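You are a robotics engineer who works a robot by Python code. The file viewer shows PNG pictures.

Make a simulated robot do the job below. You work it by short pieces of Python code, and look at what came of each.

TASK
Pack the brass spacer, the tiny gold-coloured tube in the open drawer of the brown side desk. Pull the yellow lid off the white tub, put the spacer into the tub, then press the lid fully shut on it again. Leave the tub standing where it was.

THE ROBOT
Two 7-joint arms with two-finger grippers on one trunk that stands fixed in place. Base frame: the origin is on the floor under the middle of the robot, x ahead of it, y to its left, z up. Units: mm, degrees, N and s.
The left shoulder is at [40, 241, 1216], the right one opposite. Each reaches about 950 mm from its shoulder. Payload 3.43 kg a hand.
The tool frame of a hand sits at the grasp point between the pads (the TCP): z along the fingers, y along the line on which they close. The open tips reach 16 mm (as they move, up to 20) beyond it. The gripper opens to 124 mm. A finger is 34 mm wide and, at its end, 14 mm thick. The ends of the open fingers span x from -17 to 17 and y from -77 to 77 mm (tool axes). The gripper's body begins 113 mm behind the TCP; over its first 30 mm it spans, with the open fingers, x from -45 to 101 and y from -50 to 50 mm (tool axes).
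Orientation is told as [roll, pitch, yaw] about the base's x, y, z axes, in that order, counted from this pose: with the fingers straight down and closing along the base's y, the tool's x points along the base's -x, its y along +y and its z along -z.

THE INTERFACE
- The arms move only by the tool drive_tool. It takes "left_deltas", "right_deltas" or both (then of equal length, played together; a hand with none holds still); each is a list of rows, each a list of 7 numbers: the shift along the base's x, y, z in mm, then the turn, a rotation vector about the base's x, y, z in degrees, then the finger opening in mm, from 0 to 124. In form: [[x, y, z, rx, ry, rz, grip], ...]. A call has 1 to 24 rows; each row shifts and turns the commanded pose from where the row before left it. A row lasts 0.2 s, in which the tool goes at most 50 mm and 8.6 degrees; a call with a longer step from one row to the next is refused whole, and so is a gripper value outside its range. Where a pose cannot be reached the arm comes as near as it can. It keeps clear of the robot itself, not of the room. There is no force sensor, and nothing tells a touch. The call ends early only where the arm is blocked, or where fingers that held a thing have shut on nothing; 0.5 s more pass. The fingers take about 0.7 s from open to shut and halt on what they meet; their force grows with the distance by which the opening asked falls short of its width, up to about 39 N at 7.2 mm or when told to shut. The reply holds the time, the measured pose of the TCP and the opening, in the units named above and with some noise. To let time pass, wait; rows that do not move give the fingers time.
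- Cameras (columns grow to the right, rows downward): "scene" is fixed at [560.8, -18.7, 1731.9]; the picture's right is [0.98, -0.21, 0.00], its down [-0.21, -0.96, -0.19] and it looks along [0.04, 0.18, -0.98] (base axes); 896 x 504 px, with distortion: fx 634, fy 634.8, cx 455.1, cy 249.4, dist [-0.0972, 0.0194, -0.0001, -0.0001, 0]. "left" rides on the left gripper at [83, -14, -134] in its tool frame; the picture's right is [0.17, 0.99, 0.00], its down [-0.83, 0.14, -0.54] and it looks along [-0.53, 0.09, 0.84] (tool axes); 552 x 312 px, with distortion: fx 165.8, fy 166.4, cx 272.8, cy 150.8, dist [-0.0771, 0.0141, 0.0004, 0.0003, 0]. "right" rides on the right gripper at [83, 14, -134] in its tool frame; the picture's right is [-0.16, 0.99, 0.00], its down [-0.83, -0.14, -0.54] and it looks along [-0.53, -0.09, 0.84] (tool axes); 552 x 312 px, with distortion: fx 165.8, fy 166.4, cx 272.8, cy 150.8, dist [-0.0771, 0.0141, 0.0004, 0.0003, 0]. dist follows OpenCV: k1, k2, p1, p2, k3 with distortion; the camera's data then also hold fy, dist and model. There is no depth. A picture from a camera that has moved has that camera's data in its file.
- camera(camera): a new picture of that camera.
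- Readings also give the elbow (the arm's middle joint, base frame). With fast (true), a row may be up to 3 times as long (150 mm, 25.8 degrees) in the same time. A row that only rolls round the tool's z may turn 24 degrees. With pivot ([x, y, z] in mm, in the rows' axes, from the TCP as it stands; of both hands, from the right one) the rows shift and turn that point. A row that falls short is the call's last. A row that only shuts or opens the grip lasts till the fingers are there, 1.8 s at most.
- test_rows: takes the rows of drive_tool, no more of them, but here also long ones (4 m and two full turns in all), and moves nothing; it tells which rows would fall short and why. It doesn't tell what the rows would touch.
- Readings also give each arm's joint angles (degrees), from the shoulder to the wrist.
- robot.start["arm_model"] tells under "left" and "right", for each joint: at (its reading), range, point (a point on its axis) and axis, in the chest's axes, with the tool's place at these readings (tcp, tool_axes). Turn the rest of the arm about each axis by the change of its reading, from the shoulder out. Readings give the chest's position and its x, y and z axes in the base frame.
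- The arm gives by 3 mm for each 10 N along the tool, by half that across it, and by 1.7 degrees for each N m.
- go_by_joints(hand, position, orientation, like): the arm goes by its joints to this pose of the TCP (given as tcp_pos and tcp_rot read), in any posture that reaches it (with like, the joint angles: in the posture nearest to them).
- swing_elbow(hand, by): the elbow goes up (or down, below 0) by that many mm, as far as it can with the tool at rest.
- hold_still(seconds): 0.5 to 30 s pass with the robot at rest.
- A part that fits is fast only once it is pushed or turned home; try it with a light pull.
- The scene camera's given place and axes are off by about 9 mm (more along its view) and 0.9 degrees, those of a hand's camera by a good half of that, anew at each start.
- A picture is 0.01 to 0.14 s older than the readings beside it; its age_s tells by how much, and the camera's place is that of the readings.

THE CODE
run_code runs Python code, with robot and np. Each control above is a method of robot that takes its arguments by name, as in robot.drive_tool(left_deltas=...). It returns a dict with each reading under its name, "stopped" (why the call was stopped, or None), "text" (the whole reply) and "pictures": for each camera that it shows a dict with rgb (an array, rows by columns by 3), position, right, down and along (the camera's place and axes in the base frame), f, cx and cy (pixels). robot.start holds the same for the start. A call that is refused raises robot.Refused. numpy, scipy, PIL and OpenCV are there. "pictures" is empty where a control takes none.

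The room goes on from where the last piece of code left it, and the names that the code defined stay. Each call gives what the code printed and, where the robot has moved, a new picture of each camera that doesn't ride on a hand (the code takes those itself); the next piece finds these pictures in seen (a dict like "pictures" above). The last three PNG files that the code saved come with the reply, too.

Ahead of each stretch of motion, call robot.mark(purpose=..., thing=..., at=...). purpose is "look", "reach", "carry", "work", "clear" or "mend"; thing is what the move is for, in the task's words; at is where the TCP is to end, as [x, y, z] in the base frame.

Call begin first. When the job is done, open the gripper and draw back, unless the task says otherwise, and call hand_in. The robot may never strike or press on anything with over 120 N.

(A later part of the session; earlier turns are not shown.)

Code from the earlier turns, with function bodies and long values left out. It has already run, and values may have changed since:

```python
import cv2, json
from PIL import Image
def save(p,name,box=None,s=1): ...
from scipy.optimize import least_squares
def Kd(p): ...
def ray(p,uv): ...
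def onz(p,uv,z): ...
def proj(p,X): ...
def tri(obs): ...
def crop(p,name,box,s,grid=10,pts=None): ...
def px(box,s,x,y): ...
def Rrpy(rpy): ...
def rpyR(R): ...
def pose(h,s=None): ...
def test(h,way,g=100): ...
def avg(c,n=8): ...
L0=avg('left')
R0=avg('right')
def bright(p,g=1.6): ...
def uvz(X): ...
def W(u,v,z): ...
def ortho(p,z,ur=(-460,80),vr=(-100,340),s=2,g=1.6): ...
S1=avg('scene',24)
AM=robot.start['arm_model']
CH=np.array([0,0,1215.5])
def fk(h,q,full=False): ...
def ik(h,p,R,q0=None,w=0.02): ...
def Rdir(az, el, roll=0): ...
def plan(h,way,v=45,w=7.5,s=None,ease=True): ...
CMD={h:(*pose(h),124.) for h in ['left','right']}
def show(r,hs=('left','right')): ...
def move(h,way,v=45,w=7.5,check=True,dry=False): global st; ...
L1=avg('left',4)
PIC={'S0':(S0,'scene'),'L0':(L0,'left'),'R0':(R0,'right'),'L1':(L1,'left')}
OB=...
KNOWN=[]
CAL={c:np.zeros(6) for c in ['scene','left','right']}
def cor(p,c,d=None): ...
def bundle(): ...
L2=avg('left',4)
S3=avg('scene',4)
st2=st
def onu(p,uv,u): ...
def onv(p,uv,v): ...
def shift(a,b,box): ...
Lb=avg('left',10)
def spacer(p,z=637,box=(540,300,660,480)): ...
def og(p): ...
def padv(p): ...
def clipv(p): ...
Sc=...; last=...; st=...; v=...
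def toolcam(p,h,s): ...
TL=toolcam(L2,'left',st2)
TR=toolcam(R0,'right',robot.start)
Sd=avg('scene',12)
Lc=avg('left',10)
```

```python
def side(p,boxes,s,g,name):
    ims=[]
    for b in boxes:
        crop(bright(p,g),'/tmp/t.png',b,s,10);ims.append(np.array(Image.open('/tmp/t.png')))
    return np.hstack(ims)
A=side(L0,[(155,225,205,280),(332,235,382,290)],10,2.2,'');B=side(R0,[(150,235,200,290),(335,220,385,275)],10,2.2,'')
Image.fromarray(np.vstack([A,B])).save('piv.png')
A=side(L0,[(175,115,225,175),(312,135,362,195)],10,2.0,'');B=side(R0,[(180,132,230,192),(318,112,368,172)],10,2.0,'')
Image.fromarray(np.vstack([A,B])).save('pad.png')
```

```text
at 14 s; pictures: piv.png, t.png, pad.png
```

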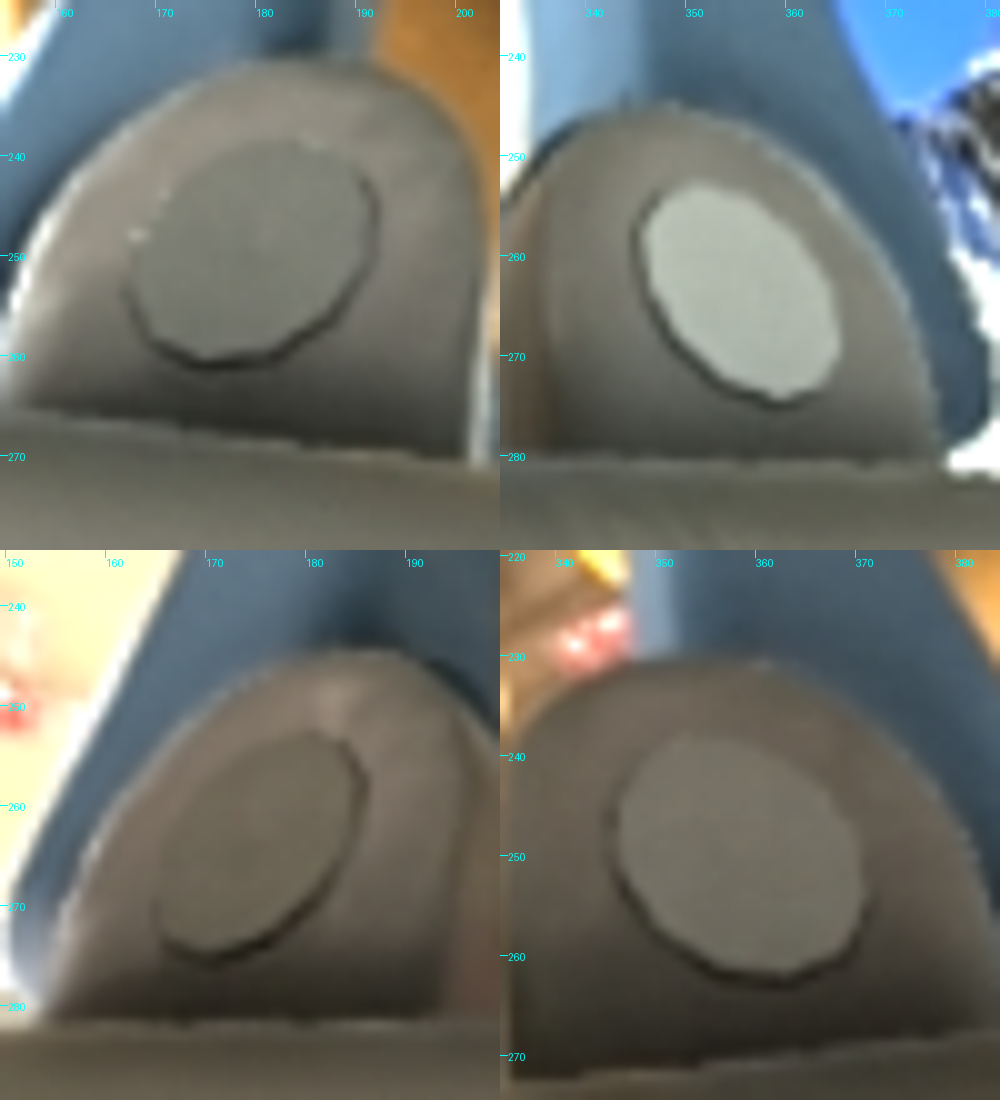

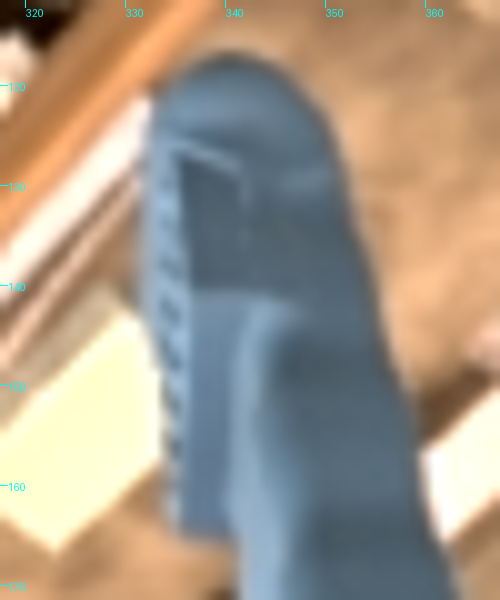

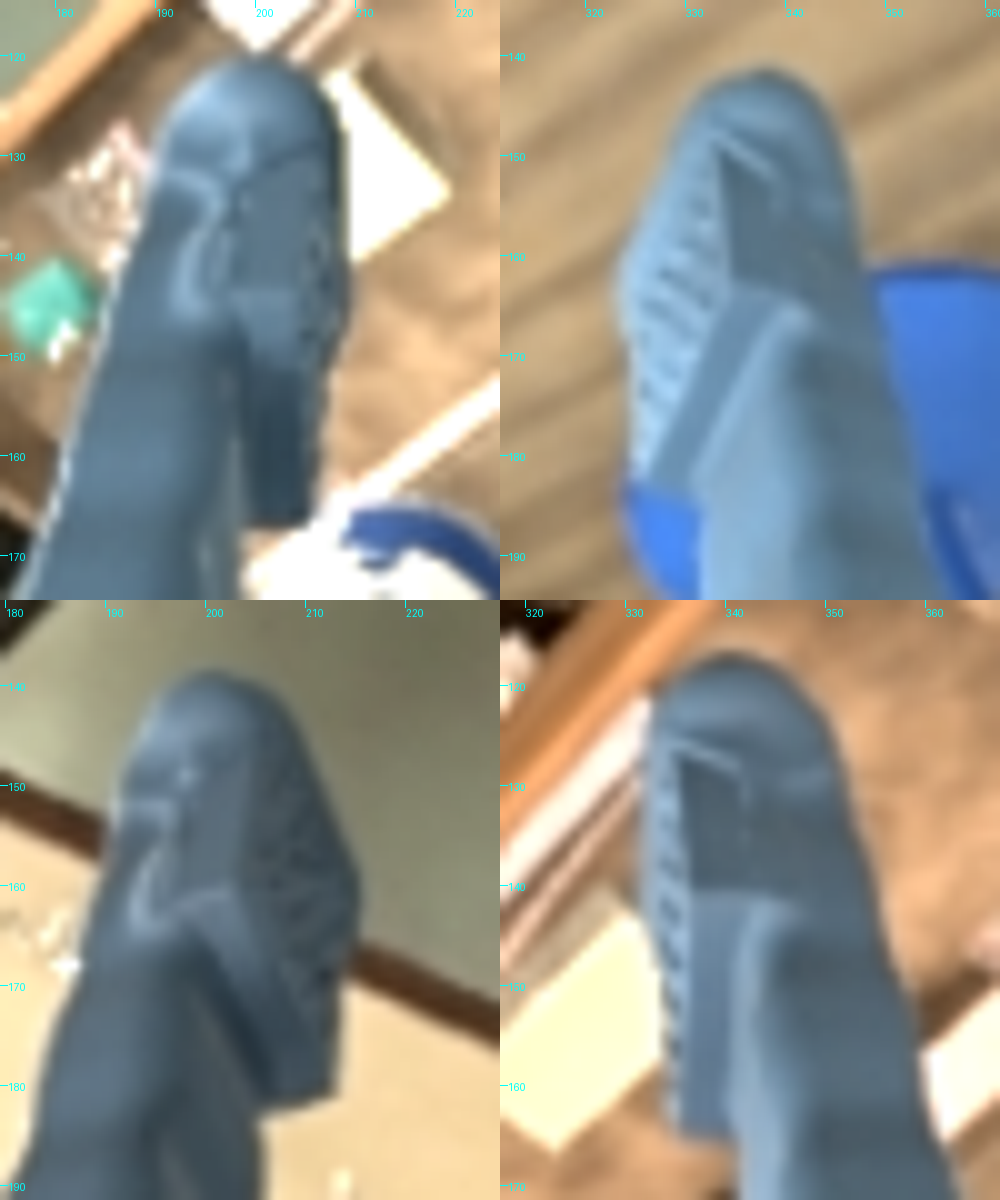

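```python
PIC['L2']=(L2,'left');b6=(200,60);b7=(205,115)
OB['film1']['L2']=px(b7,9,846,72);OB['film2']['L2']=px(b7,9,693,366);OB['film3']['L2']=px(b7,9,620,88);OB['film4']['L2']=px(b7,9,549,349)
OB['penend']['L2']=px(b7,9,718,484);OB['lock']['L2']=px(b7,9,423,607);OB['drL']['L2']=px(b6,4,280,80);OB['drLi']['L2']=px(b6,4,335,122)
OB['padBL']['L2']=px(b7,9,1143,478);OB['padFR']['L2']=px(b7,9,722,587);OB['spacer']['L2']=px(b7,9,602,674)
def rawtool(p,h,s):
    t,R=pose(h,s);q=dict(p);q['position']=R.T@(p['position']-t)
    for k in ['right','down','along']: q[k]=R.T@p[k]
    return q
TC={'left':rawtool(L0,'left',robot.start),'right':rawtool(R0,'right',robot.start)}
TOB={'piv':[('left',(1,-1),(179.7,249.7)),('left',(1,1),(355.6,263.6)),('right',(1,-1),(175.5,264.1)),('right',(1,1),(358.6,249.9))],
'rear':[('left',(1,-1),(204,143.7)),('left',(1,1),(334.9,162.7)),('right',(1,-1),(203.1,160.1)),('right',(1,1),(336.8,140.7)),('left',(-1,-1),(205.3,167.3)),('left',(-1,1),(325.7,182.8)),('right',(-1,-1),(212.8,181.5)),('right',(-1,1),(335.3,165))],
'front':[('left',(1,1),(333.1,148.7)),('right',(1,1),(335.2,126.5)),('left',(1,-1),(206,129.5)),('right',(1,-1),(204.8,145)),('left',(-1,1),(323.5,161.5)),('right',(-1,-1),(215.5,159.5))]}
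p_,R_=pose('left',st2);KNOWN=KNOWN[:1]+[('S0',p_+R_[:,2]*11,(413.9,301.2),1.5)]
def bundle():
    names=list(OB);X0=[tri([(PIC[k][0],uv) for k,uv in OB[n].items()])[0] for n in names]
    sig={'scene':[5,5,9,.52,.52,.52],'left':[3,3,4,.3,.3,.3],'right':[3,3,4,.3,.3,.3]};cs=list(sig);hp=[k for k in PIC if k[0]!='S'];n0=27+6*len(hp)
    def f(x):
        cal={c:x[6*i:6*i+6] for i,c in enumerate(cs)};T=dict(zip(TOB,x[18:27].reshape(3,3)));E=dict(zip(hp,x[27:n0].reshape(-1,6)));X=dict(zip(names,x[n0:].reshape(-1,3)))
        ps={k:cor(p,c,cal[c]+E.get(k,0)) for k,(p,c) in PIC.items()};r=[cal[c]/sig[c] for c in cs]+[e/[.8,.8,.8,.15,.15,.15] for e in E.values()]
        for k in ps:
            ns=[n for n in names if k in OB[n]]
            if ns: r.append(((proj(ps[k],[X[n] for n in ns])-np.array([OB[n][k] for n in ns]))/0.45).ravel())
        tc={h:cor(TC[h],h,cal[h]) for h in TC}
        for n in TOB:
            for h,sg,uv in TOB[n]: r.append((proj(tc[h],T[n]*[*sg,1])[0]-uv)/(1.0 if n=='front' else .4))
        r.append([(T['rear'][0]-17)/.5,((uvz(X['drL'])[1]+uvz(X['drLi'])[1])/2+55.9)/.6])
        for k,Y,uv,s in KNOWN: r.append((proj(ps[k],Y)[0]-uv)/s)
        for grp in [['p1','p2','p3','p4'],['padBR','padBL','padFL','padFR'],['film1','film2','film3','film4']]:
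            z=np.array([X[n][2] for n in grp]);r.append((z-z.mean())/0.5)
        return np.concatenate(r)
    s=least_squares(f,np.r_[np.zeros(18),20,35,-110,17,56,-15,8,62,8,np.zeros(6*len(hp)),np.ravel(X0)],loss='soft_l1',f_scale=1.5)
    for i,c in enumerate(cs): CAL[c]=s.x[6*i:6*i+6];print(c,CAL[c])
    print('tool pts',s.x[18:27].reshape(3,3),'cost',s.cost,len(s.fun)-len(s.x));print(s.x[27:n0].reshape(-1,6))
    sd=np.sqrt(np.diag(np.linalg.inv(s.jac.T@s.jac)))[n0:].reshape(-1,3)
    X=dict(zip(names,s.x[n0:].reshape(-1,3)))
    for n,e in zip(names,sd): print(n,X[n],uvz(X[n]),'sd',e)
    return X
X=bundle()
```

```text
scene [-5.28  0.22 -6.36 -0.02 -0.14  0.48]
left [ 1.54 -2.26 -8.15  0.22  0.39 -0.14]
right [ 1.77  0.79 -4.59  0.08  0.23  0.15]
tool pts [[  14.04   39.21 -107.99]
 [  12.61   57.6   -22.81]
 [   9.53   66.51    9.52]] cost 53.56047344532567 130
[[ 0.11  0.06  0.05 -0.01  0.06 -0.05]
 [ 0.19 -0.03  0.32 -0.01 -0.03 -0.07]
 [ 0.33  0.3  -0.31  0.    0.04  0.1 ]
 [ 0.64 -0.15 -0.24  0.04  0.04  0.03]]
p1 [541.55 378.1  748.13] [-487.6   193.9   748.13] sd [1.99 1.5  2.91]
p2 [596.4  516.52 748.33] [-516.95  339.86  748.33] sd [2.2  2.1  2.92]
p3 [792.81 438.31 748.42] [-309.62  381.19  748.42] sd [2.46 1.99 2.92]
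p4 [737.51 299.8  748.31] [-280.6   234.9   748.31] sd [2.2  1.48 2.89]
spacer [836.81 -47.45 638.16] [ -8.26  -2.32 638.16] sd [2.55 1.7  3.33]
clip [796.9  -16.58 637.01] [-58.54   1.85 637.01] sd [2.56 1.59 4.2 ]
padBR [744.86  94.84 661.13] [-162.85   66.98  661.13] sd [2.15 1.42 2.78]
padBL [668.15 154.43 660.98] [-259.64   75.2   660.98] sd [2.   1.22 2.75]
padFL [630.49 105.94 661.06] [-264.83   14.02  661.06] sd [1.95 1.21 2.78]
padFR [706.87  47.11 661.03] [-168.73    6.26  661.03] sd [2.08 1.31 2.76]
film1 [556.45 124.66 634.23] [-337.13  -10.59  634.23] sd [1.91 1.07 2.76]
film2 [644.45  62.27 633.7 ] [-229.35  -15.01  633.7 ] sd [2.05 1.23 2.77]
film3 [547.66  86.97 634.22] [-323.98  -46.98  634.22] sd [1.89 1.11 2.76]
film4 [624.82  33.7  634.06] [-230.26  -49.66  634.06] sd [2.03 1.28 2.76]
penend [691.79  50.71 639.45] [-183.34    1.07  639.45] sd [2.1  1.3  2.93]
lock [687.06 -28.29 668.07] [-144.3   -67.78  668.07] sd [2.05 1.34 2.87]
drL [447.85 132.25 676.23] [-432.36  -63.34  676.23] sd [1.79 1.04 2.86]
drLi [462.91 138.48 675.26] [-423.12  -49.92  675.26] sd [1.82 0.96 2.82]
lid [803.99 183.91 855.71] [-161.74  173.88  855.71] sd [2.23 1.41 2.78]
at 14 s; pictures: none, as the robot has not moved
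```

```python
def bundle(verbose=True):
    names=list(OB);X0=[tri([(PIC[k][0],uv) for k,uv in OB[n].items()])[0] for n in names]
    sig={'scene':[5,5,9,.52,.52,.52],'left':[3,3,4,.3,.3,.3],'right':[3,3,4,.3,.3,.3]};cs=list(sig);hp=[k for k in PIC if k[0]!='S'];n0=27+6*len(hp)
    def f(x):
        cal={c:x[6*i:6*i+6] for i,c in enumerate(cs)};T=dict(zip(TOB,x[18:27].reshape(3,3)));E=dict(zip(hp,x[27:n0].reshape(-1,6)));X=dict(zip(names,x[n0:].reshape(-1,3)))
        ps={k:cor(p,c,cal[c]+E.get(k,0)) for k,(p,c) in PIC.items()};r=[cal[c]/sig[c] for c in cs]+[e/[.8,.8,.8,.15,.15,.15] for e in E.values()]
        for k in ps:
            ns=[n for n in names if k in OB[n]]
            if ns: r.append(((proj(ps[k],[X[n] for n in ns])-np.array([OB[n][k] for n in ns]))/0.45).ravel())
        tc={h:cor(TC[h],h,cal[h]) for h in TC}
        for n in TOB:
            for h,sg,uv in TOB[n]: r.append((proj(tc[h],T[n]*[*sg,1])[0]-uv)/(1.0 if n=='front' else .4))
        y0=np.interp(0,[T['rear'][2],T['front'][2]],[T['rear'][1],T['front'][1]])
        r.append([(y0-61.9)/.8,((uvz(X['drL'])[1]+uvz(X['drLi'])[1])/2+55.9)/.6])
        for k,Y,uv,s in KNOWN: r.append((proj(ps[k],Y)[0]-uv)/s)
        for grp in [['p1','p2','p3','p4'],['padBR','padBL','padFL','padFR'],['film1','film2','film3','film4']]:
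            z=np.array([X[n][2] for n in grp]);r.append((z-z.mean())/0.5)
        return np.concatenate(r)
    s=least_squares(f,np.r_[np.zeros(18),14,39,-108,13,56,-22,9,66,9,np.zeros(6*len(hp)),np.ravel(X0)],loss='soft_l1',f_scale=1.5)
    for i,c in enumerate(cs): CAL[c]=s.x[6*i:6*i+6];print(c,CAL[c])
    print('tool pts',s.x[18:27].reshape(3,3),'cost',s.cost,len(s.fun)-len(s.x))
    global PE;PE=dict(zip(hp,s.x[27:n0].reshape(-1,6)))
    X=dict(zip(names,s.x[n0:].reshape(-1,3)))
    for n in names: print(n,X[n],uvz(X[n]))
    return X
X=bundle()
def circ(c,r,z,n=120):
    a=np.linspace(0,2*np.pi,n,endpoint=False);return np.c_[c[0]+r*np.cos(a),c[1]+r*np.sin(a),np.full(n,z)]
# yellow silhouette in scene
f=cv2.resize(S1['rgbf'][140:250,540:650].astype('f'),None,fx=8,fy=8,interpolation=cv2.INTER_CUBIC)
m=((f[...,0]-f[...,2])>100).astype(np.uint8);cn=max(cv2.findContours(m,cv2.RETR_EXTERNAL,cv2.CHAIN_APPROX_NONE)[0],key=len)[::10,0]
e=(cn+.5)/8-.5+[540,140]
def hulld(p,c,r,z0,z1,e):
    H=cv2.convexHull(proj(p,np.r_[circ(c,r,z0),circ(c,r,z1)]).astype('f'));return np.array([cv2.pointPolygonTest(H,(float(x),float(y)),True) for x,y in e])
cS=cor(S1,'scene')
for th in [6,10,14]:
    s=least_squares(lambda x:hulld(cS,x[:2],x[2],X['lid'][2]-th,X['lid'][2],e),[804,183,56],diff_step=1e-3,loss='soft_l1',f_scale=.3);print(th,s.x,np.std(s.fun))
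crop(bright(L1,1.2),'l.png',(262,165,332,238),14,10)
```

```text
scene [-4.51 -0.08 -4.29 -0.06 -0.09  0.51]
left [ 1.56 -1.3  -5.65  0.24  0.35 -0.15]
right [ 1.71  1.67 -2.14  0.07  0.23  0.15]
tool pts [[  13.79   38.24 -107.21]
 [  12.23   56.23  -24.  ]
 [   9.35   64.63    7.49]] cost 42.86671462599378 130
p1 [543.47 377.07 747.4 ] [-485.43  194.08  747.4 ]
p2 [598.24 515.15 747.57] [-514.66  339.72  747.57]
p3 [794.29 437.06 747.66] [-307.7   380.94  747.66]
p4 [739.03 298.82 747.58] [-278.8   234.9   747.58]
spacer [838.02 -48.07 637.88] [ -6.91  -2.18 637.88]
clip [798.12 -17.23 636.9 ] [-57.16   1.97 636.9 ]
padBR [746.22  94.08 660.87] [-161.3    67.07  660.87]
padBL [669.65 153.55 660.71] [-257.9    75.28  660.71]
padFL [632.05 105.21 660.8 ] [-263.12   14.26  660.8 ]
padFR [708.27  46.44 660.77] [-167.19    6.45  660.77]
film1 [558.13 123.88 634.16] [-335.29  -10.33  634.16]
film2 [645.93  61.59 633.61] [-227.73  -14.77  633.61]
film3 [549.36  86.28 634.15] [-322.18  -46.64  634.15]
film4 [626.34  33.09 633.97] [-228.65  -49.35  633.97]
penend [693.22  50.02 639.25] [-181.77    1.27  639.25]
lock [688.46 -28.81 667.85] [-142.85  -67.45  667.85]
drL [449.73 131.47 676.33] [-430.35  -62.97  676.33]
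drLi [464.72 137.7  675.37] [-421.17  -49.59  675.37]
lid [805.26 183.18 854.93] [-160.28  173.96  854.93]
6 [805.67 183.3   58.11] 0.10654131891605374
10 [806.12 183.64  57.75] 0.20194172181046402
14 [806.57 183.99  57.38] 0.3357974577024818
at 14 s; pictures: l.png
```

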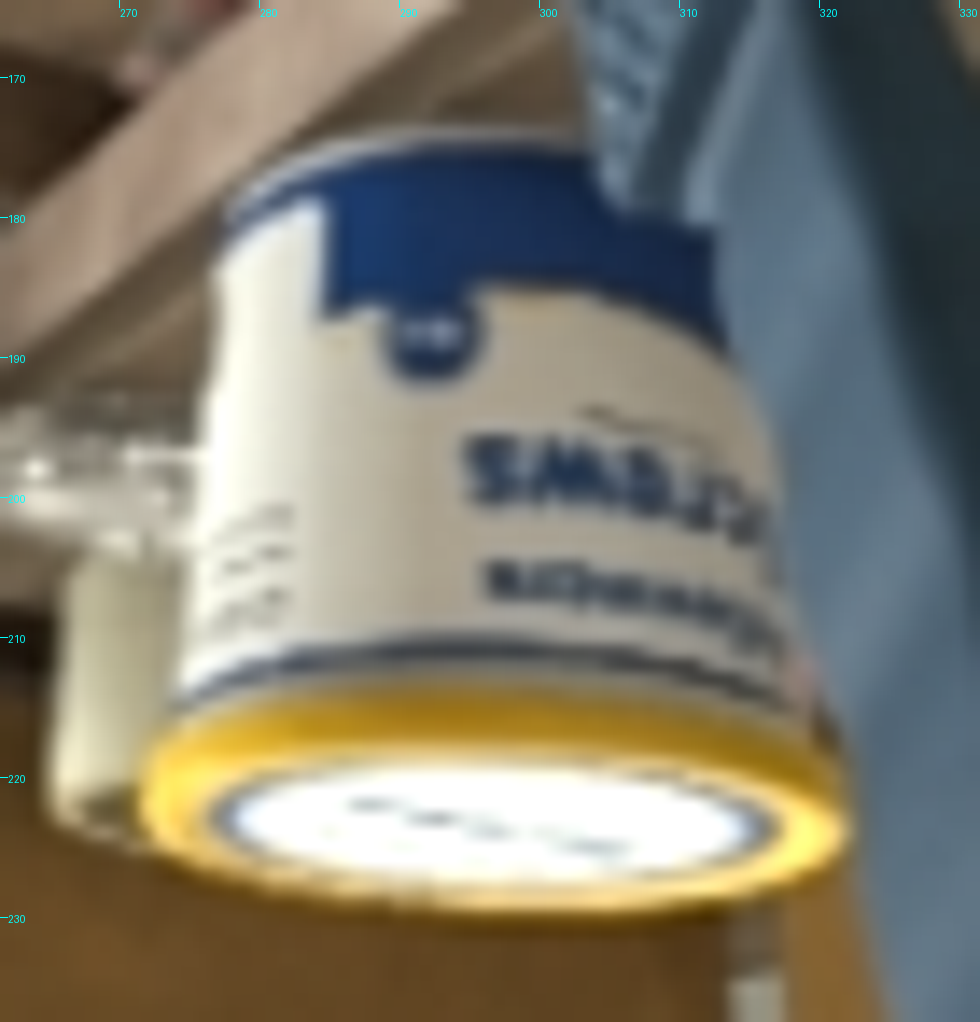

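```python
C=np.array([805.6,183.3])
mod=np.r_[circ(C,58.1,855),circ(C,58.1,846),circ(C,53,747.5),circ(C,55,840)]
cL=cor(L1,'left',CAL['left']+PE['L1'])
crop(bright(L1,1.0),'l.png',(262,165,332,238),14,10,pts=proj(cL,mod))
crop(bright(S1,1.0),'s.png',(540,140,650,250),9,10,pts=proj(cS,mod))
def dirv(az,el=0): return np.array([np.cos(np.radians(az))*np.cos(np.radians(el)),np.sin(np.radians(az))*np.cos(np.radians(el)),-np.sin(np.radians(el))])
for az,el in [(-33,55),(-25,58),(-20,60),(-15,62)]:
    R=Rdir(az,el,0);q,e=ik('left',np.r_[C,852],R);print(az,el,q,round(e,1),fk('left',q,True)[2][3])
    move('left',[(W(-368,-141,720),None,40),(W(-330,-20,880),Rdir(az,66,0),124),(np.r_[C,852]-50*dirv(az,el),R,124),(np.r_[C,852],R,124)],dry=True)
azr=np.degrees(np.arctan2(C[1]+241,C[0]-40));print(azr)
for d,z,el in [(10,815,25),(20,815,25),(25,815,25),(30,812,25)]:
    R=Rdir(azr,el,0);p=np.r_[C,z]-d*dirv(azr);q,e=ik('right',p,R);print(d,z,el,q,round(e,1),fk('right',q,True)[2][3],np.linalg.norm(p-[40,-241.3,1215.5]))
    move('right',[(p-100*dirv(azr,el),R,124),(p,R,124)],dry=True)
p=np.array([40,-241.3,1215.5])+990*dirv(azr,25)
move('right',[(p-140*dirv(azr,25),R,124),(p-45*dirv(azr,25),R,124),(p,R,124)],v=46,dry=True)
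```

```text
-33 55 [  91.86   23.1  -128.53   61.33  -90.08   23.99 -171.  ] 33.8 [ 386.92  362.48 1207.32]
15 rows: left hand would fall short: row 12, 13, 14, 15 (row 12: joint 7 at its end (1 is at the shoulder); short by 39.0 mm and 2.0 degrees; another posture of the arm reaches the last pose)
-25 58 [  90.75   20.93 -125.58   56.66  -90.13   32.55 -171.  ] 20.7 [ 391.38  348.35 1201.96]
15 rows: left hand would fall short: row 13, 14, 15 (row 13: joint 7 at its end (1 is at the shoulder); short by 34.0 mm and 1.0 degrees; another posture of the arm reaches the last pose)
-20 60 [  90.01   19.11 -124.     53.01  -90.2    38.04 -171.  ] 13.9 [ 394.57  336.65 1198.15]
15 rows: left hand would fall short: row 13, 14, 15 (row 13: joint 7 at its end (1 is at the shoulder); short by 12.0 mm and 0.0 degrees; another posture of the arm reaches the last pose)
-15 62 [  89.18   16.94 -122.57   48.71  -90.36   43.55 -171.  ] 8.2 [ 397.77  322.76 1193.58]
15 rows: left hand would fall short: row 14, 15 (row 14: joint 7 at its end (1 is at the shoulder); short by 12.0 mm and 0.0 degrees; another posture of the arm reaches the last pose)
28.995476660876886
10 815 25 [  62.59  -22.    -90.49    8.37 -163.      4.85 -121.78] 7.8 [ 330.92  -75.07 1064.31] 953.6349354490407
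14 rows: right hand would fall short: row 9, 10, 11 (row 9: joint 5 at its end (1 is at the shoulder); short by 18.0 mm and 3.0 degrees; no clear posture reaches the last pose from here)
20 815 25 [  61.59  -22.    -81.7     8.07 -163.      4.38 -130.75] 4.6 [ 330.63  -75.38 1063.43] 944.5689017841906
13 rows: right hand would fall short: row 8, 9, 10 (row 8: joint 5 at its end (1 is at the shoulder); short by 15.0 mm and 2.0 degrees; another posture of the arm reaches the last pose)
25 815 25 [  61.18  -22.    -78.41    7.95 -163.      4.11 -134.09] 7.9 [ 330.49  -75.67 1062.84] 940.0429885235249
13 rows: right hand would fall short: row 8, 9, 10 (row 8: joint 5 at its end (1 is at the shoulder); short by 16.0 mm and 3.0 degrees; another posture of the arm reaches the last pose)
30 812 25 [  60.15  -22.    -69.9     7.86 -163.      3.59 -142.78] 10.9 [ 330.34  -76.85 1061.29] 936.810135687423
13 rows: right hand would fall short: row 8, 9, 10 (row 8: joint 5 at its end (1 is at the shoulder); short by 18.0 mm and 3.0 degrees; another posture of the arm reaches the last pose)
14 rows: right hand would fall short: row 8, 9, 10 (row 8: joint 5 at its end (1 is at the shoulder); short by 11.0 mm and 2.0 degrees; no clear posture reaches the last pose from here)
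at 14 s; pictures: scene, l.png, s.png
```

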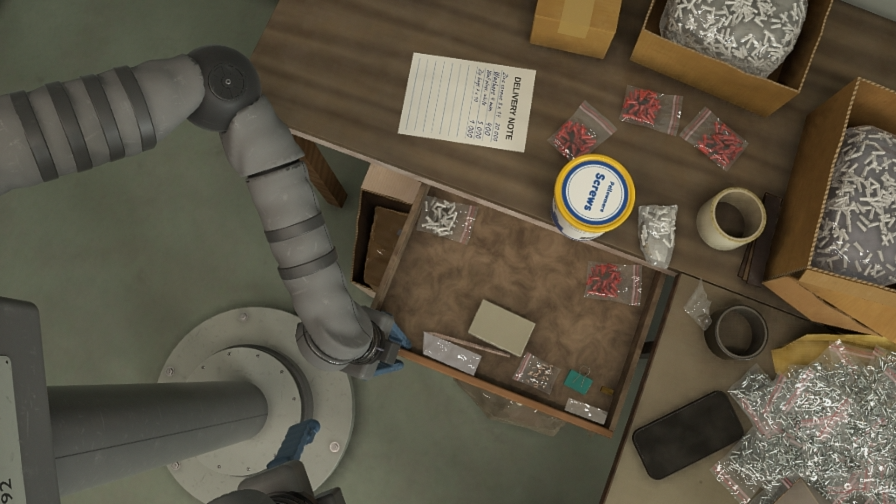

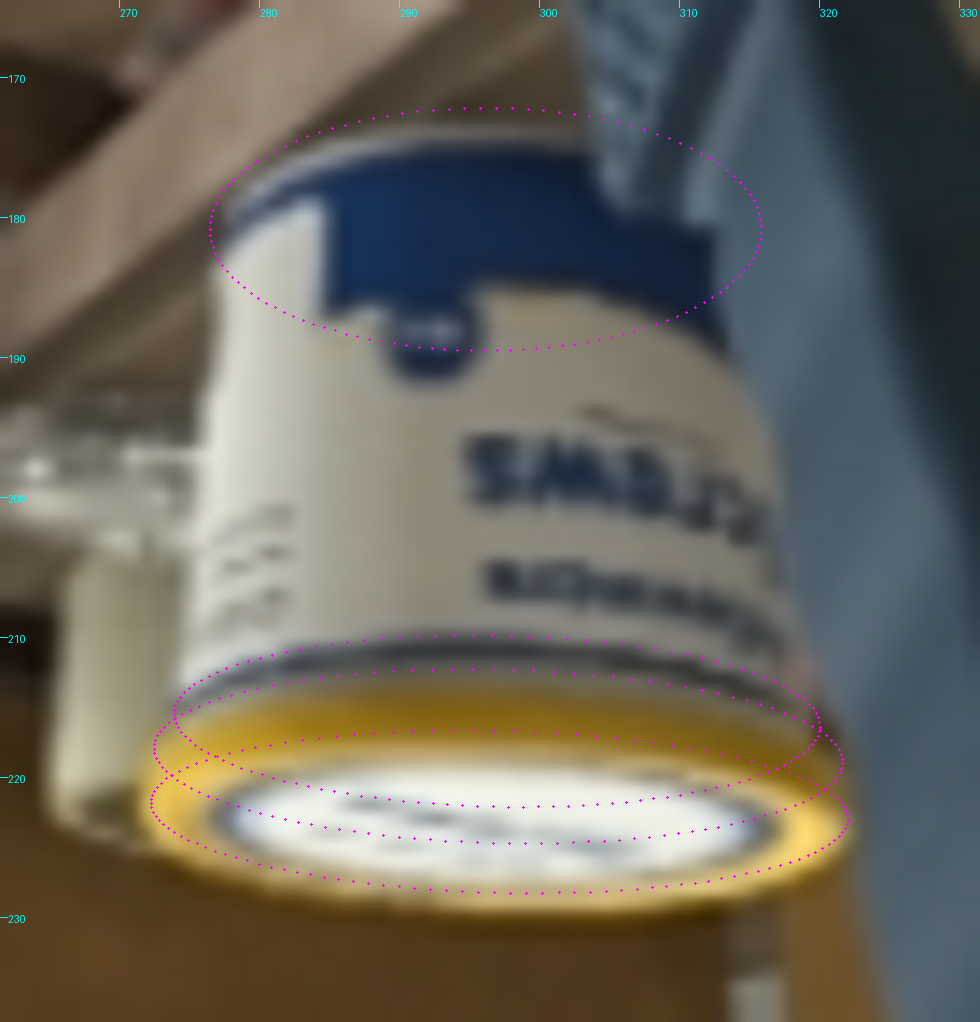

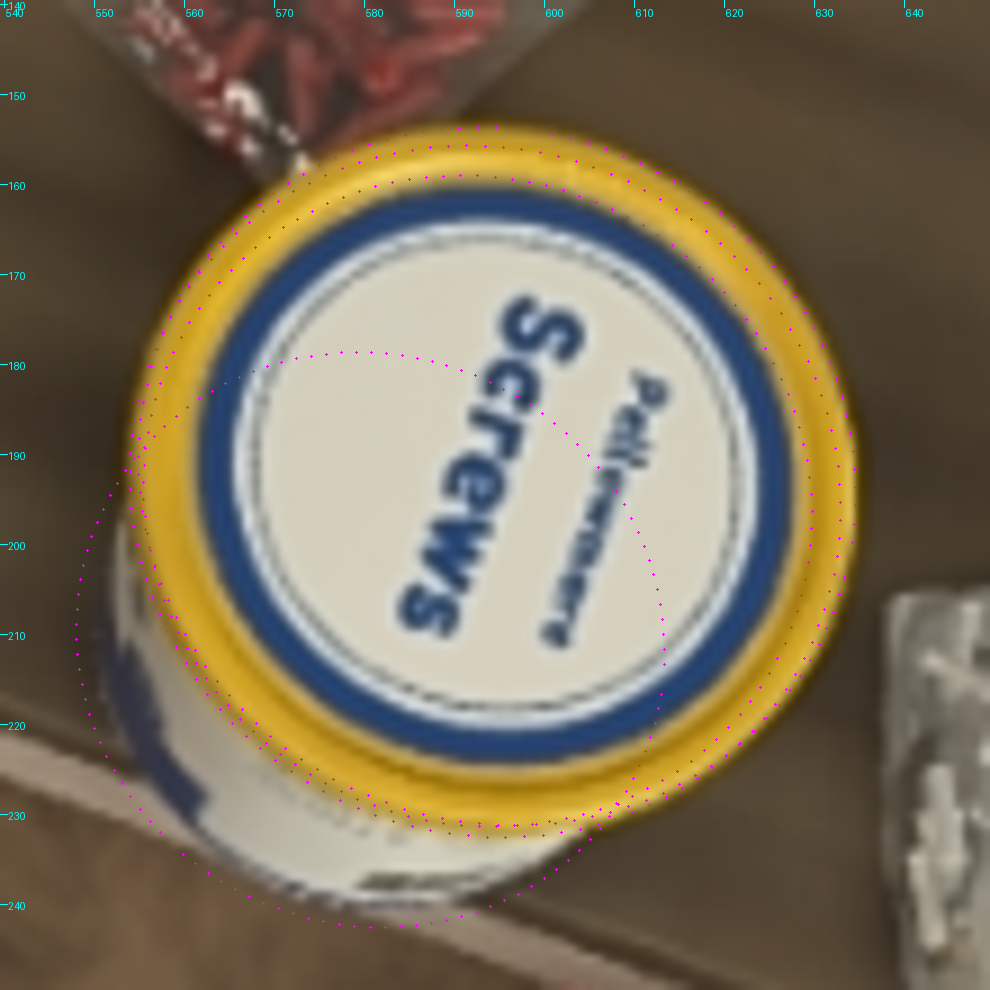

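```python
_pre={}
for h in AM:
    m=AM[h];ax=np.array(m['axis'],float);ax/=np.linalg.norm(ax,axis=1)[:,None]
    Ks=[np.array([[0,-a[2],a[1]],[a[2],0,-a[0]],[-a[1],a[0],0]]) for a in ax]
    u_,_,vt=np.linalg.svd(np.array(m['tool_axes']).T)
    _pre[h]=(ax,np.array(m['point'],float),Ks,[k@k for k in Ks],np.array(m['at']),np.array(m['tcp']),u_@vt,np.array(m['range']))
def fkj(h,q):
    ax,pt,Ks,K2,at,tcp,Rt,rg=_pre[h];R=np.eye(3);t=np.zeros(3);P_=np.zeros((7,3));A=np.zeros((7,3));d=np.radians(np.array(q)-at)
    for i in range(7):
        P_[i]=R@pt[i]+t+CH;A[i]=R@ax[i];Q=np.eye(3)+np.sin(d[i])*Ks[i]+(1-np.cos(d[i]))*K2[i];t=t+R@(pt[i]-Q@pt[i]);R=R@Q
    return R@tcp+t+CH,R@Rt,P_,A
def ik2(h,p,R,q0,mar=2,wr=250,it=80):
    rg=_pre[h][7];lo,hi=rg[:,0]+mar,rg[:,1]-mar;lo[3]=9.9;q=np.clip(np.array(q0,float),lo,hi)
    for k in range(it):
        T,Q,P_,A=fkj(h,q);e=np.r_[p-T,wr*cv2.Rodrigues(R@Q.T)[0][:,0]]
        if np.linalg.norm(e)<.03:break
        J=np.r_[np.cross(A,T-P_).T,wr*A.T];free=np.ones(7,bool)
        for _ in range(3):
            Jf=J*free;dq=np.degrees(Jf.T@np.linalg.solve(Jf@Jf.T+(30+.3*e@e)*np.eye(6),e))
            bad=((q<=lo+1e-6)&(dq<0))|((q>=hi-1e-6)&(dq>0))
            if not (bad&free).any():break
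            free&=~bad
        q=np.clip(q+dq,lo,hi)
    return q,np.linalg.norm(e)
rng=np.random.default_rng(0)
def allik(h,p,R,n=30,tol=1.0):
    rg=_pre[h][7];out={}
    for i in range(n):
        q0=np.array([60,15,0,50,0,0,0])+rng.uniform(-1,1,7)*[25,20,140,20,160,70,170]
        q,e=ik2(h,p,R,q0)
        if e<tol:
            mg=np.minimum(q-rg[:,0],rg[:,1]-q);mg[3]=99;mg[1]*=3;key=(q[5]>0,q[2]>0,q[6]>0)
            if key not in out or mg.min()>out[key][0]: out[key]=(mg.min(),q)
    return sorted(out.values(),key=lambda t:-t[0])
for az,el in [(-33,55),(-20,60),(-5,62),(10,60)]:
  for roll in [0,180]:
    print('L',az,el,roll,[(round(m),q.round().tolist()) for m,q in allik('left',np.r_[C,853],Rdir(az,el,roll))[:3]])
for d,z,az,el in [(20,820,33,24),(25,820,35,22),(30,820,38,20),(30,825,40,24)]:
    p=np.r_[C,z]-d*dirv(az)
    for roll in [0]: print('R',d,z,az,el,roll,np.linalg.norm(p-245*dirv(az,el)-[40,-241.3,1215.5]).round(1),[(round(m),q.round().tolist()) for m,q in allik('right',p,Rdir(az,el,roll))[:4]])
SH=np.array([40,-241.3,1215.5]);sp=W(-12,-78,641);print(np.linalg.norm(sp-SH))
for el in [38,41,44]:
  for back in [10,25,80]:
    p=sp-back*dirv(9.5,el);print('S',el,back,np.linalg.norm(p-245*dirv(9.5,el)-SH).round(1),[(round(m),q.round().tolist()) for m,q in allik('right',p,Rdir(9.5,el,180))[:4]])
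```

```text
L -33 55 0 [(88, [60.0, 17.0, -44.0, 46.0, 76.0, -70.0, -1.0]), (66, [72.0, 23.0, -79.0, 46.0, 98.0, -55.0, 0.0]), (55, [55.0, -5.0, 16.0, 46.0, 33.0, -87.0, -18.0])]
L -33 55 180 [(55, [77.0, 23.0, -92.0, 46.0, -98.0, 49.0, -27.0]), (18, [88.0, -17.0, 123.0, 46.0, 89.0, 60.0, -95.0]), (14, [67.0, -18.0, 64.0, 46.0, -8.0, -81.0, 140.0])]
L -20 60 0 [(90, [63.0, 16.0, -50.0, 46.0, 70.0, -74.0, 21.0]), (57, [55.0, -4.0, 7.0, 46.0, 29.0, -87.0, 3.0]), (24, [60.0, -15.0, 37.0, 46.0, 2.0, -84.0, -12.0])]
L -20 60 180 [(41, [83.0, 20.0, -106.0, 46.0, -100.0, 50.0, -4.0]), (19, [57.0, -10.0, 23.0, 46.0, 145.0, 86.0, -55.0]), (15, [75.0, 20.0, -85.0, 46.0, 92.0, -59.0, -157.0])]
L -5 62 0 [(79, [58.0, 6.0, -26.0, 45.0, 45.0, -85.0, 34.0]), (49, [56.0, -7.0, 6.0, 45.0, 19.0, -87.0, 21.0]), (27, [58.0, -14.0, 25.0, 45.0, 133.0, 84.0, 143.0])]
L -5 62 180 [(38, [79.0, 17.0, -93.0, 45.0, 90.0, -61.0, -134.0]), (28, [73.0, 17.0, -79.0, 46.0, -136.0, 68.0, 9.0]), (13, [61.0, -19.0, 40.0, 46.0, 122.0, 80.0, -42.0])]
L 10 60 0 [(71, [56.0, 1.0, -20.0, 46.0, 30.0, -87.0, 50.0]), (25, [78.0, 15.0, -93.0, 46.0, -136.0, 66.0, -147.0]), (11, [58.0, -18.0, 29.0, 46.0, 122.0, 79.0, 161.0])]
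L 10 60 180 [(57, [66.0, 13.0, -62.0, 47.0, 61.0, -79.0, -115.0]), (36, [85.0, 14.0, -111.0, 47.0, -120.0, 59.0, 39.0]), (32, [55.0, -7.0, 0.0, 47.0, 12.0, -86.0, -140.0])]
R 20 820 33 24 0 698.2 [(26, [63.0, -14.0, -93.0, 22.0, 1.0, -7.0, 81.0]), (6, [52.0, -21.0, -23.0, 22.0, 30.0, -13.0, -19.0]), (2, [57.0, -15.0, -64.0, 22.0, -162.0, 8.0, -154.0])]
R 25 820 35 22 0 695.1 [(35, [62.0, -11.0, -93.0, 26.0, -22.0, -7.0, 103.0]), (25, [67.0, -13.0, -116.0, 26.0, 139.0, 11.0, -42.0]), (22, [51.0, -16.0, -41.0, 26.0, 41.0, -10.0, -13.0]), (6, [48.0, -21.0, -15.0, 26.0, -146.0, 15.0, 134.0])]
R 30 820 38 20 0 693.7 [(41, [60.0, -9.0, -86.0, 28.0, 115.0, 3.0, -48.0]), (41, [58.0, -9.0, -79.0, 28.0, -40.0, -2.0, 102.0]), (35, [54.0, -11.0, -60.0, 28.0, 70.0, -5.0, -26.0]), (31, [52.0, -13.0, -49.0, 28.0, -114.0, 8.0, 140.0])]
R 30 825 40 24 0 692.2 [(44, [62.0, -8.0, -88.0, 29.0, 64.0, -4.0, 9.0]), (35, [67.0, -9.0, -106.0, 29.0, 129.0, 2.0, -40.0]), (26, [51.0, -14.0, -37.0, 29.0, -131.0, 19.0, 139.0]), (4, [75.0, -14.0, -142.0, 29.0, -59.0, -13.0, -168.0])]
955.9248237109937
S 38 10 701.0 [(50, [50.0, -1.0, -68.0, 16.0, 9.0, -11.0, -122.0]), (28, [48.0, -14.0, 46.0, 16.0, -7.0, -10.0, 140.0]), (2, [56.0, -5.0, -135.0, 10.0, -162.0, 6.0, 109.0]), (2, [51.0, -12.0, 61.0, 10.0, 162.0, 6.0, -53.0])]
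S 38 25 686.0 [(63, [51.0, 8.0, -84.0, 35.0, 10.0, -22.0, -100.0]), (7, [64.0, -21.0, 133.0, 35.0, 3.0, -19.0, 52.0])]
S 38 80 631.0 [(70, [45.0, 20.0, -74.0, 62.0, 12.0, -39.0, -102.0]), (6, [26.0, -21.0, 21.0, 62.0, 8.0, -39.0, 158.0])]
S 41 10 701.8 [(33, [53.0, -3.0, -76.0, 10.0, 36.0, -11.0, -139.0]), (31, [56.0, -13.0, 116.0, 10.0, 112.0, 6.0, -56.0]), (30, [56.0, -3.0, -108.0, 11.0, -134.0, 9.0, 52.0]), (26, [53.0, -13.0, 72.0, 11.0, -39.0, -10.0, 146.0])]
S 41 25 686.9 [(42, [58.0, 7.0, -105.0, 34.0, 24.0, -21.0, -93.0]), (10, [43.0, -20.0, 44.0, 34.0, -7.0, -25.0, 146.0]), (5, [44.0, -21.0, 51.0, 34.0, 159.0, 24.0, -51.0])]
S 41 80 632.2 [(64, [51.0, 21.0, -83.0, 62.0, 21.0, -40.0, -100.0]), (6, [27.0, -21.0, 21.0, 62.0, 5.0, -43.0, 163.0]), (2, [27.0, -21.0, 21.0, 62.0, 162.0, 44.0, -40.0])]
S 44 10 703.6 []
S 44 25 688.8 [(48, [52.0, 7.0, -79.0, 32.0, 32.0, -26.0, -124.0]), (12, [60.0, 6.0, -108.0, 32.0, -152.0, 21.0, 66.0]), (6, [65.0, -21.0, 126.0, 32.0, -32.0, -15.0, 89.0]), (2, [40.0, -13.0, 16.0, 32.0, 162.0, 30.0, -22.0])]
S 44 80 634.7 [(62, [54.0, 20.0, -85.0, 61.0, 29.0, -42.0, -104.0]), (6, [29.0, -21.0, 22.0, 61.0, 158.0, 48.0, -38.0]), (4, [29.0, -20.0, 20.0, 61.0, 3.0, -48.0, 168.0])]
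at 14 s; pictures: none, as the robot has not moved
```

```python
tl=cor(TC['left'],'left');tr=cor(TC['right'],'right')
def onx(p,uv,x):
    o,d=ray(p,uv);return o+d*(x-o[0])/d[0]
for xy,x in [((897,397),12.2),((833,573),-12.2),((830,215),9.3),((765,385),-9.3)]: print(onx(tl,px(b7,9,*xy),x))
def toolortho(p,tc,x,s=5,g=2,yr=(-90,90),zr=(-125,35)):
    from PIL import ImageDraw
    ys=np.arange(yr[0],yr[1],1/s);zs=np.arange(zr[1],zr[0],-1/s);yy,zz=np.meshgrid(ys,zs)
    uv=proj(tc,np.c_[np.full(yy.size,x),yy.ravel(),zz.ravel()]).reshape(*yy.shape,2).astype('f')
    im=Image.fromarray(cv2.remap(bright(p,g)['rgb'],uv[...,0],uv[...,1],cv2.INTER_CUBIC));dr=ImageDraw.Draw(im)
    for y in range(-(-yr[0]//10)*10,yr[1],10):
        dr.text(((y-yr[0])*s,0),str(y),fill='cyan')
        for z in range(-(-zr[0]//10)*10,zr[1],10):
            a,b=(y-yr[0])*s,(zr[1]-z)*s;dr.line([(a-2,b),(a+2,b)],fill='cyan');dr.line([(a,b-2),(a,b+2)],fill='cyan');dr.text((0,b-5),str(z),fill='cyan')
    return im
toolortho(Lb,tl,0).save('a.png');toolortho(Lb,tl,9).save('b.png');toolortho(R0,tr,0).save('c.png')
```

```text
[ 12.2   27.94 -24.71]
[-12.2   28.2  -22.27]
[ 9.3  27.53 16.98]
[-9.3  22.87  6.92]
at 14 s; pictures: a.png, b.png, c.png
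```

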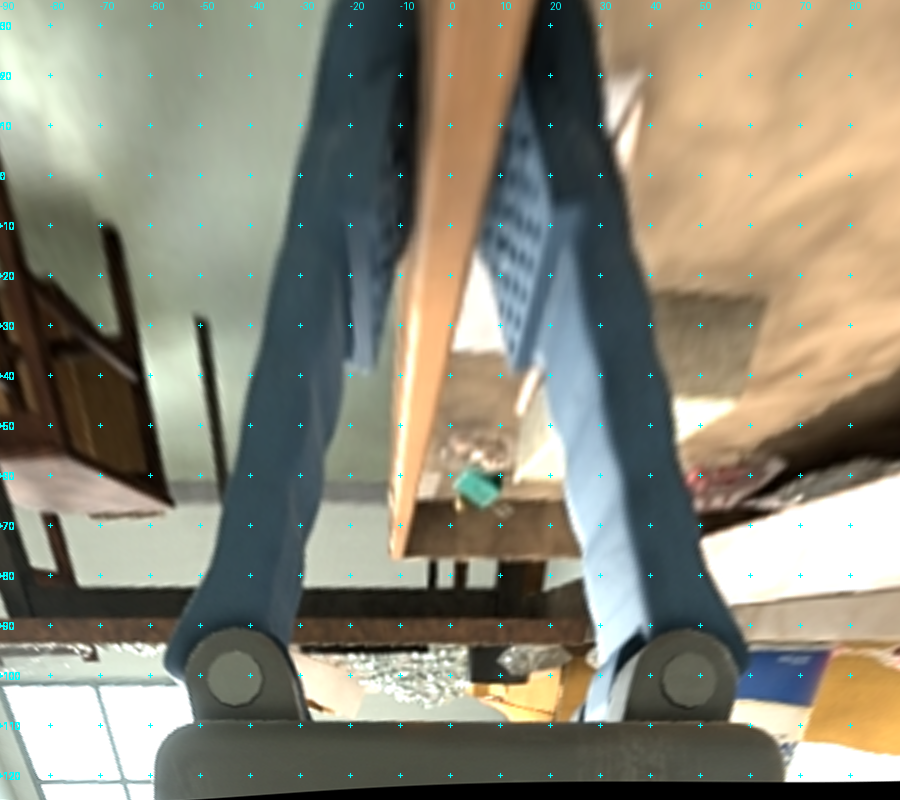

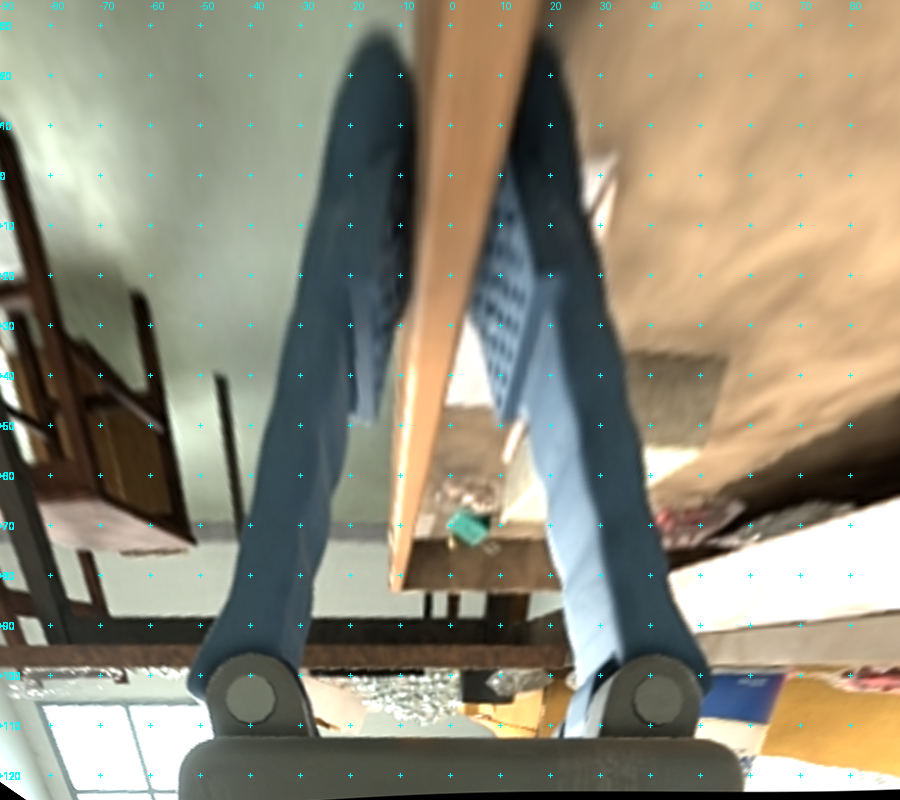

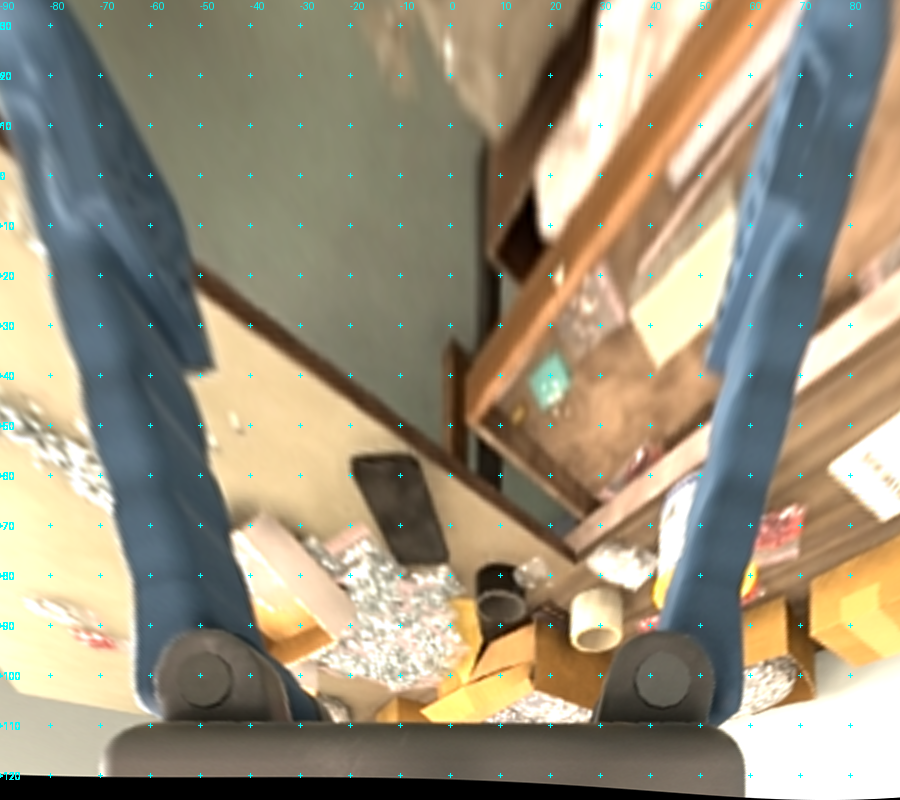

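```python
from scipy.spatial import cKDTree
def finger_pts(g):
    # +y finger modelled at full opening, turned about its pivot
    piv=np.array([38.2,-107.2]);out=[]
    for z in np.arange(-107,8,3.):
        yi=np.interp(z,[-107,-85,-25,-24,7.5],[30,40,60,56.2,64.6]);yo=np.interp(z,[-107,-85,-25,7.5],[50,53,70,78.5]);w=np.interp(z,[-107,-24,8],[12.5,12.5,12.5])
        for x in np.linspace(-w,w,7):
            for y in np.linspace(yi,yo,3): out.append([x,y,z])
    sph=rng.normal(size=(150,3));sph/=np.linalg.norm(sph,axis=1)[:,None]
    for x in [-9.5,-3,3,9.5]: out+=list(np.array([x,70.5,8.5])+7.5*sph)
    out=np.array(out);c=np.array([70.5,8.5])-piv;r=np.linalg.norm(c)
    a=np.arcsin((g/2+7.5+g/124-piv[0])/r)-np.arctan2(c[0],c[1]);M=np.array([[np.cos(a),np.sin(a)],[-np.sin(a),np.cos(a)]])
    out[:,1:]=(out[:,1:]-piv)@M.T+piv;return out,M@c+piv
def boxp(x,y,z,s=8): return np.array(np.meshgrid(*[np.linspace(a,b,int((b-a)/s)+2) for a,b in (x,y,z)])).reshape(3,-1).T
BODY=np.r_[boxp((-25,25),(-52,52),(-165,-97)),boxp((-45,45),(-42,42),(-290,-113)),boxp((20,101),(-32,32),(-165,-113))]
def hand_pts(p,R,g):
    f=finger_pts(g)[0];return np.r_[f,f*[1,-1,1],BODY]@R.T+p
print([finger_pts(g)[1] for g in (0,10,24,60,124)])
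for laz,lel in [(-33,55),(-42,55),(-46,57)]:
    pl=np.r_[C,853.5]-6.8*dirv(laz);A=cKDTree(hand_pts(pl,Rdir(laz,lel),124))
    print('L',laz,lel,ik2('left',pl,Rdir(laz,lel),[60,17,-44,46,76,-70,0]))
    for d,z,az,el in [(20,820,33,24),(24,817,30,26),(25,820,35,22),(25,818,33,30)]:
        p=np.r_[C,z]-d*dirv(az);print('  ',d,z,az,el,A.query(hand_pts(p,Rdir(az,el),108))[0].min().round(1),np.linalg.norm(p-245*dirv(az,el)-SH).round(1),ik2('right',p,Rdir(az,el),[58,-12,-70,26,25,-12,30]))
def jpath(h,q0,q1,g=124):
    for t in np.linspace(0,1,11):
        T,R,P_,_=fkj(h,np.array(q0)*(1-t)+np.array(q1)*t);H=hand_pts(T,R,g);print(round(t,1),T,uvz(T),'low',H[:,2].min().round(),'elbow',P_[3].round())
RL=Rdir(-42,55);PL=np.r_[C,853.5]-6.8*dirv(-42);preL=PL-25*dirv(-42)+[0,0,55]
qa,e=ik2('left',W(-330,-60,860),Rdir(-33,72),st['left_joint angles']);qb,e2=ik2('left',preL,RL,[66,22,-55,52,80,-70,0]);print(qa,e,qb,e2);jpath('left',qa,qb)
```

```text
[array([7.5 , 8.93]), array([12.58, 10.16]), array([19.69, 11.49]), array([37.98, 12.92]), array([70.5,  8.5])]
L -33 55 (array([ 59.41,  18.61, -43.97,  48.86,  76.02, -70.81,   0.67]), np.float64(0.0010472780919511123))
   20 820 33 24 5.2 698.2 (array([ 57.51, -15.32, -65.59,  21.76,  21.27,  -8.37,  32.42]), np.float64(0.00040995341685333317))
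   24 817 30 26 3.6 695.2 (array([ 55.11, -15.4 , -58.31,  25.97,  11.36, -15.94,  39.18]), np.float64(0.005265489746139765))
   25 820 35 22 8.6 695.1 (array([ 56.07, -12.45, -66.3 ,  26.07,  21.08,  -6.43,  31.21]), np.float64(0.0005544553895565545))
   25 818 33 30 5.9 695.7 (array([ 60.16, -13.65, -72.6 ,  25.33,  38.01, -17.4 ,  28.89]), np.float64(0.02198804760941336))
L -42 55 (array([ 61.81,  16.82, -41.89,  40.9 ,  83.19, -72.85, -14.83]), np.float64(0.0013892579614933444))
   20 820 33 24 14.0 698.2 (array([ 57.51, -15.32, -65.59,  21.76,  21.27,  -8.37,  32.42]), np.float64(0.00040995341685333317))
   24 817 30 26 11.5 695.2 (array([ 55.11, -15.4 , -58.31,  25.97,  11.36, -15.94,  39.18]), np.float64(0.005265489746139765))
   25 820 35 22 17.4 695.1 (array([ 56.07, -12.45, -66.3 ,  26.07,  21.08,  -6.43,  31.21]), np.float64(0.0005544553895565545))
   25 818 33 30 14.6 695.7 (array([ 60.16, -13.65, -72.6 ,  25.33,  38.01, -17.4 ,  28.89]), np.float64(0.02198804760941336))
L -46 57 (array([ 65.03,  14.37, -41.71,  33.33,  85.77, -75.43, -21.55]), np.float64(0.0004091463585595548))
   20 820 33 24 18.4 698.2 (array([ 57.51, -15.32, -65.59,  21.76,  21.27,  -8.37,  32.42]), np.float64(0.00040995341685333317))
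   24 817 30 26 15.7 695.2 (array([ 55.11, -15.4 , -58.31,  25.97,  11.36, -15.94,  39.18]), np.float64(0.005265489746139765))
   25 820 35 22 21.8 695.1 (array([ 56.07, -12.45, -66.3 ,  26.07,  21.08,  -6.43,  31.21]), np.float64(0.0005544553895565545))
   25 818 33 30 19.0 695.7 (array([ 60.16, -13.65, -72.6 ,  25.33,  38.01, -17.4 ,  28.89]), np.float64(0.02198804760941336))
[  85.87   34.06 -104.73  107.38 -132.42   72.91 -153.32] 2.0981234882781866e-05 [ 64.45  26.24 -51.25  55.07  91.94 -76.47  -4.07] 0.00032238887481483397
0.0 [535.53  79.33 860.  ] [-330.  -60.  860.] low 842.0 elbow [ 359.  421. 1184.]
0.1 [530.26   5.45 891.42] [-294.19 -124.84  891.42] low 844.0 elbow [ 361.  416. 1175.]
0.2 [551.89 -56.68 955.66] [-242.23 -165.17  955.66] low 889.0 elbow [ 362.  412. 1166.]
0.3 [ 604.83  -86.87 1037.11] [-181.39 -161.68 1037.11] low 967.0 elbow [ 363.  407. 1156.]
0.4 [ 681.95  -72.62 1111.41] [-124.46 -107.75 1111.41] low 1062.0 elbow [ 363.  403. 1146.]
0.5 [ 766.04  -15.99 1153.93] [ -84.75  -14.45 1153.93] low 1094.0 elbow [ 363.  399. 1137.]
0.6 [ 835.78   65.68 1149.97] [ -70.71   92.01 1149.97] low 1084.0 elbow [ 362.  395. 1127.]
0.7 [ 873.66  146.1  1101.54] [ -82.72  180.1  1101.54] low 1024.0 elbow [ 361.  391. 1117.]
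0.8 [ 872.46  201.14 1027.26] [-113.69  225.61 1027.26] low 952.0 elbow [ 359.  388. 1107.]
0.9 [837.22 218.99 954.66] [-152.97  221.4   954.66] low 900.0 elbow [ 357.  384. 1097.]
1.0 [781.97 204.58 908.5 ] [-191.47  179.23  908.5 ] low 889.0 elbow [ 355.  381. 1087.]
at 14 s; pictures: none, as the robot has not moved
```

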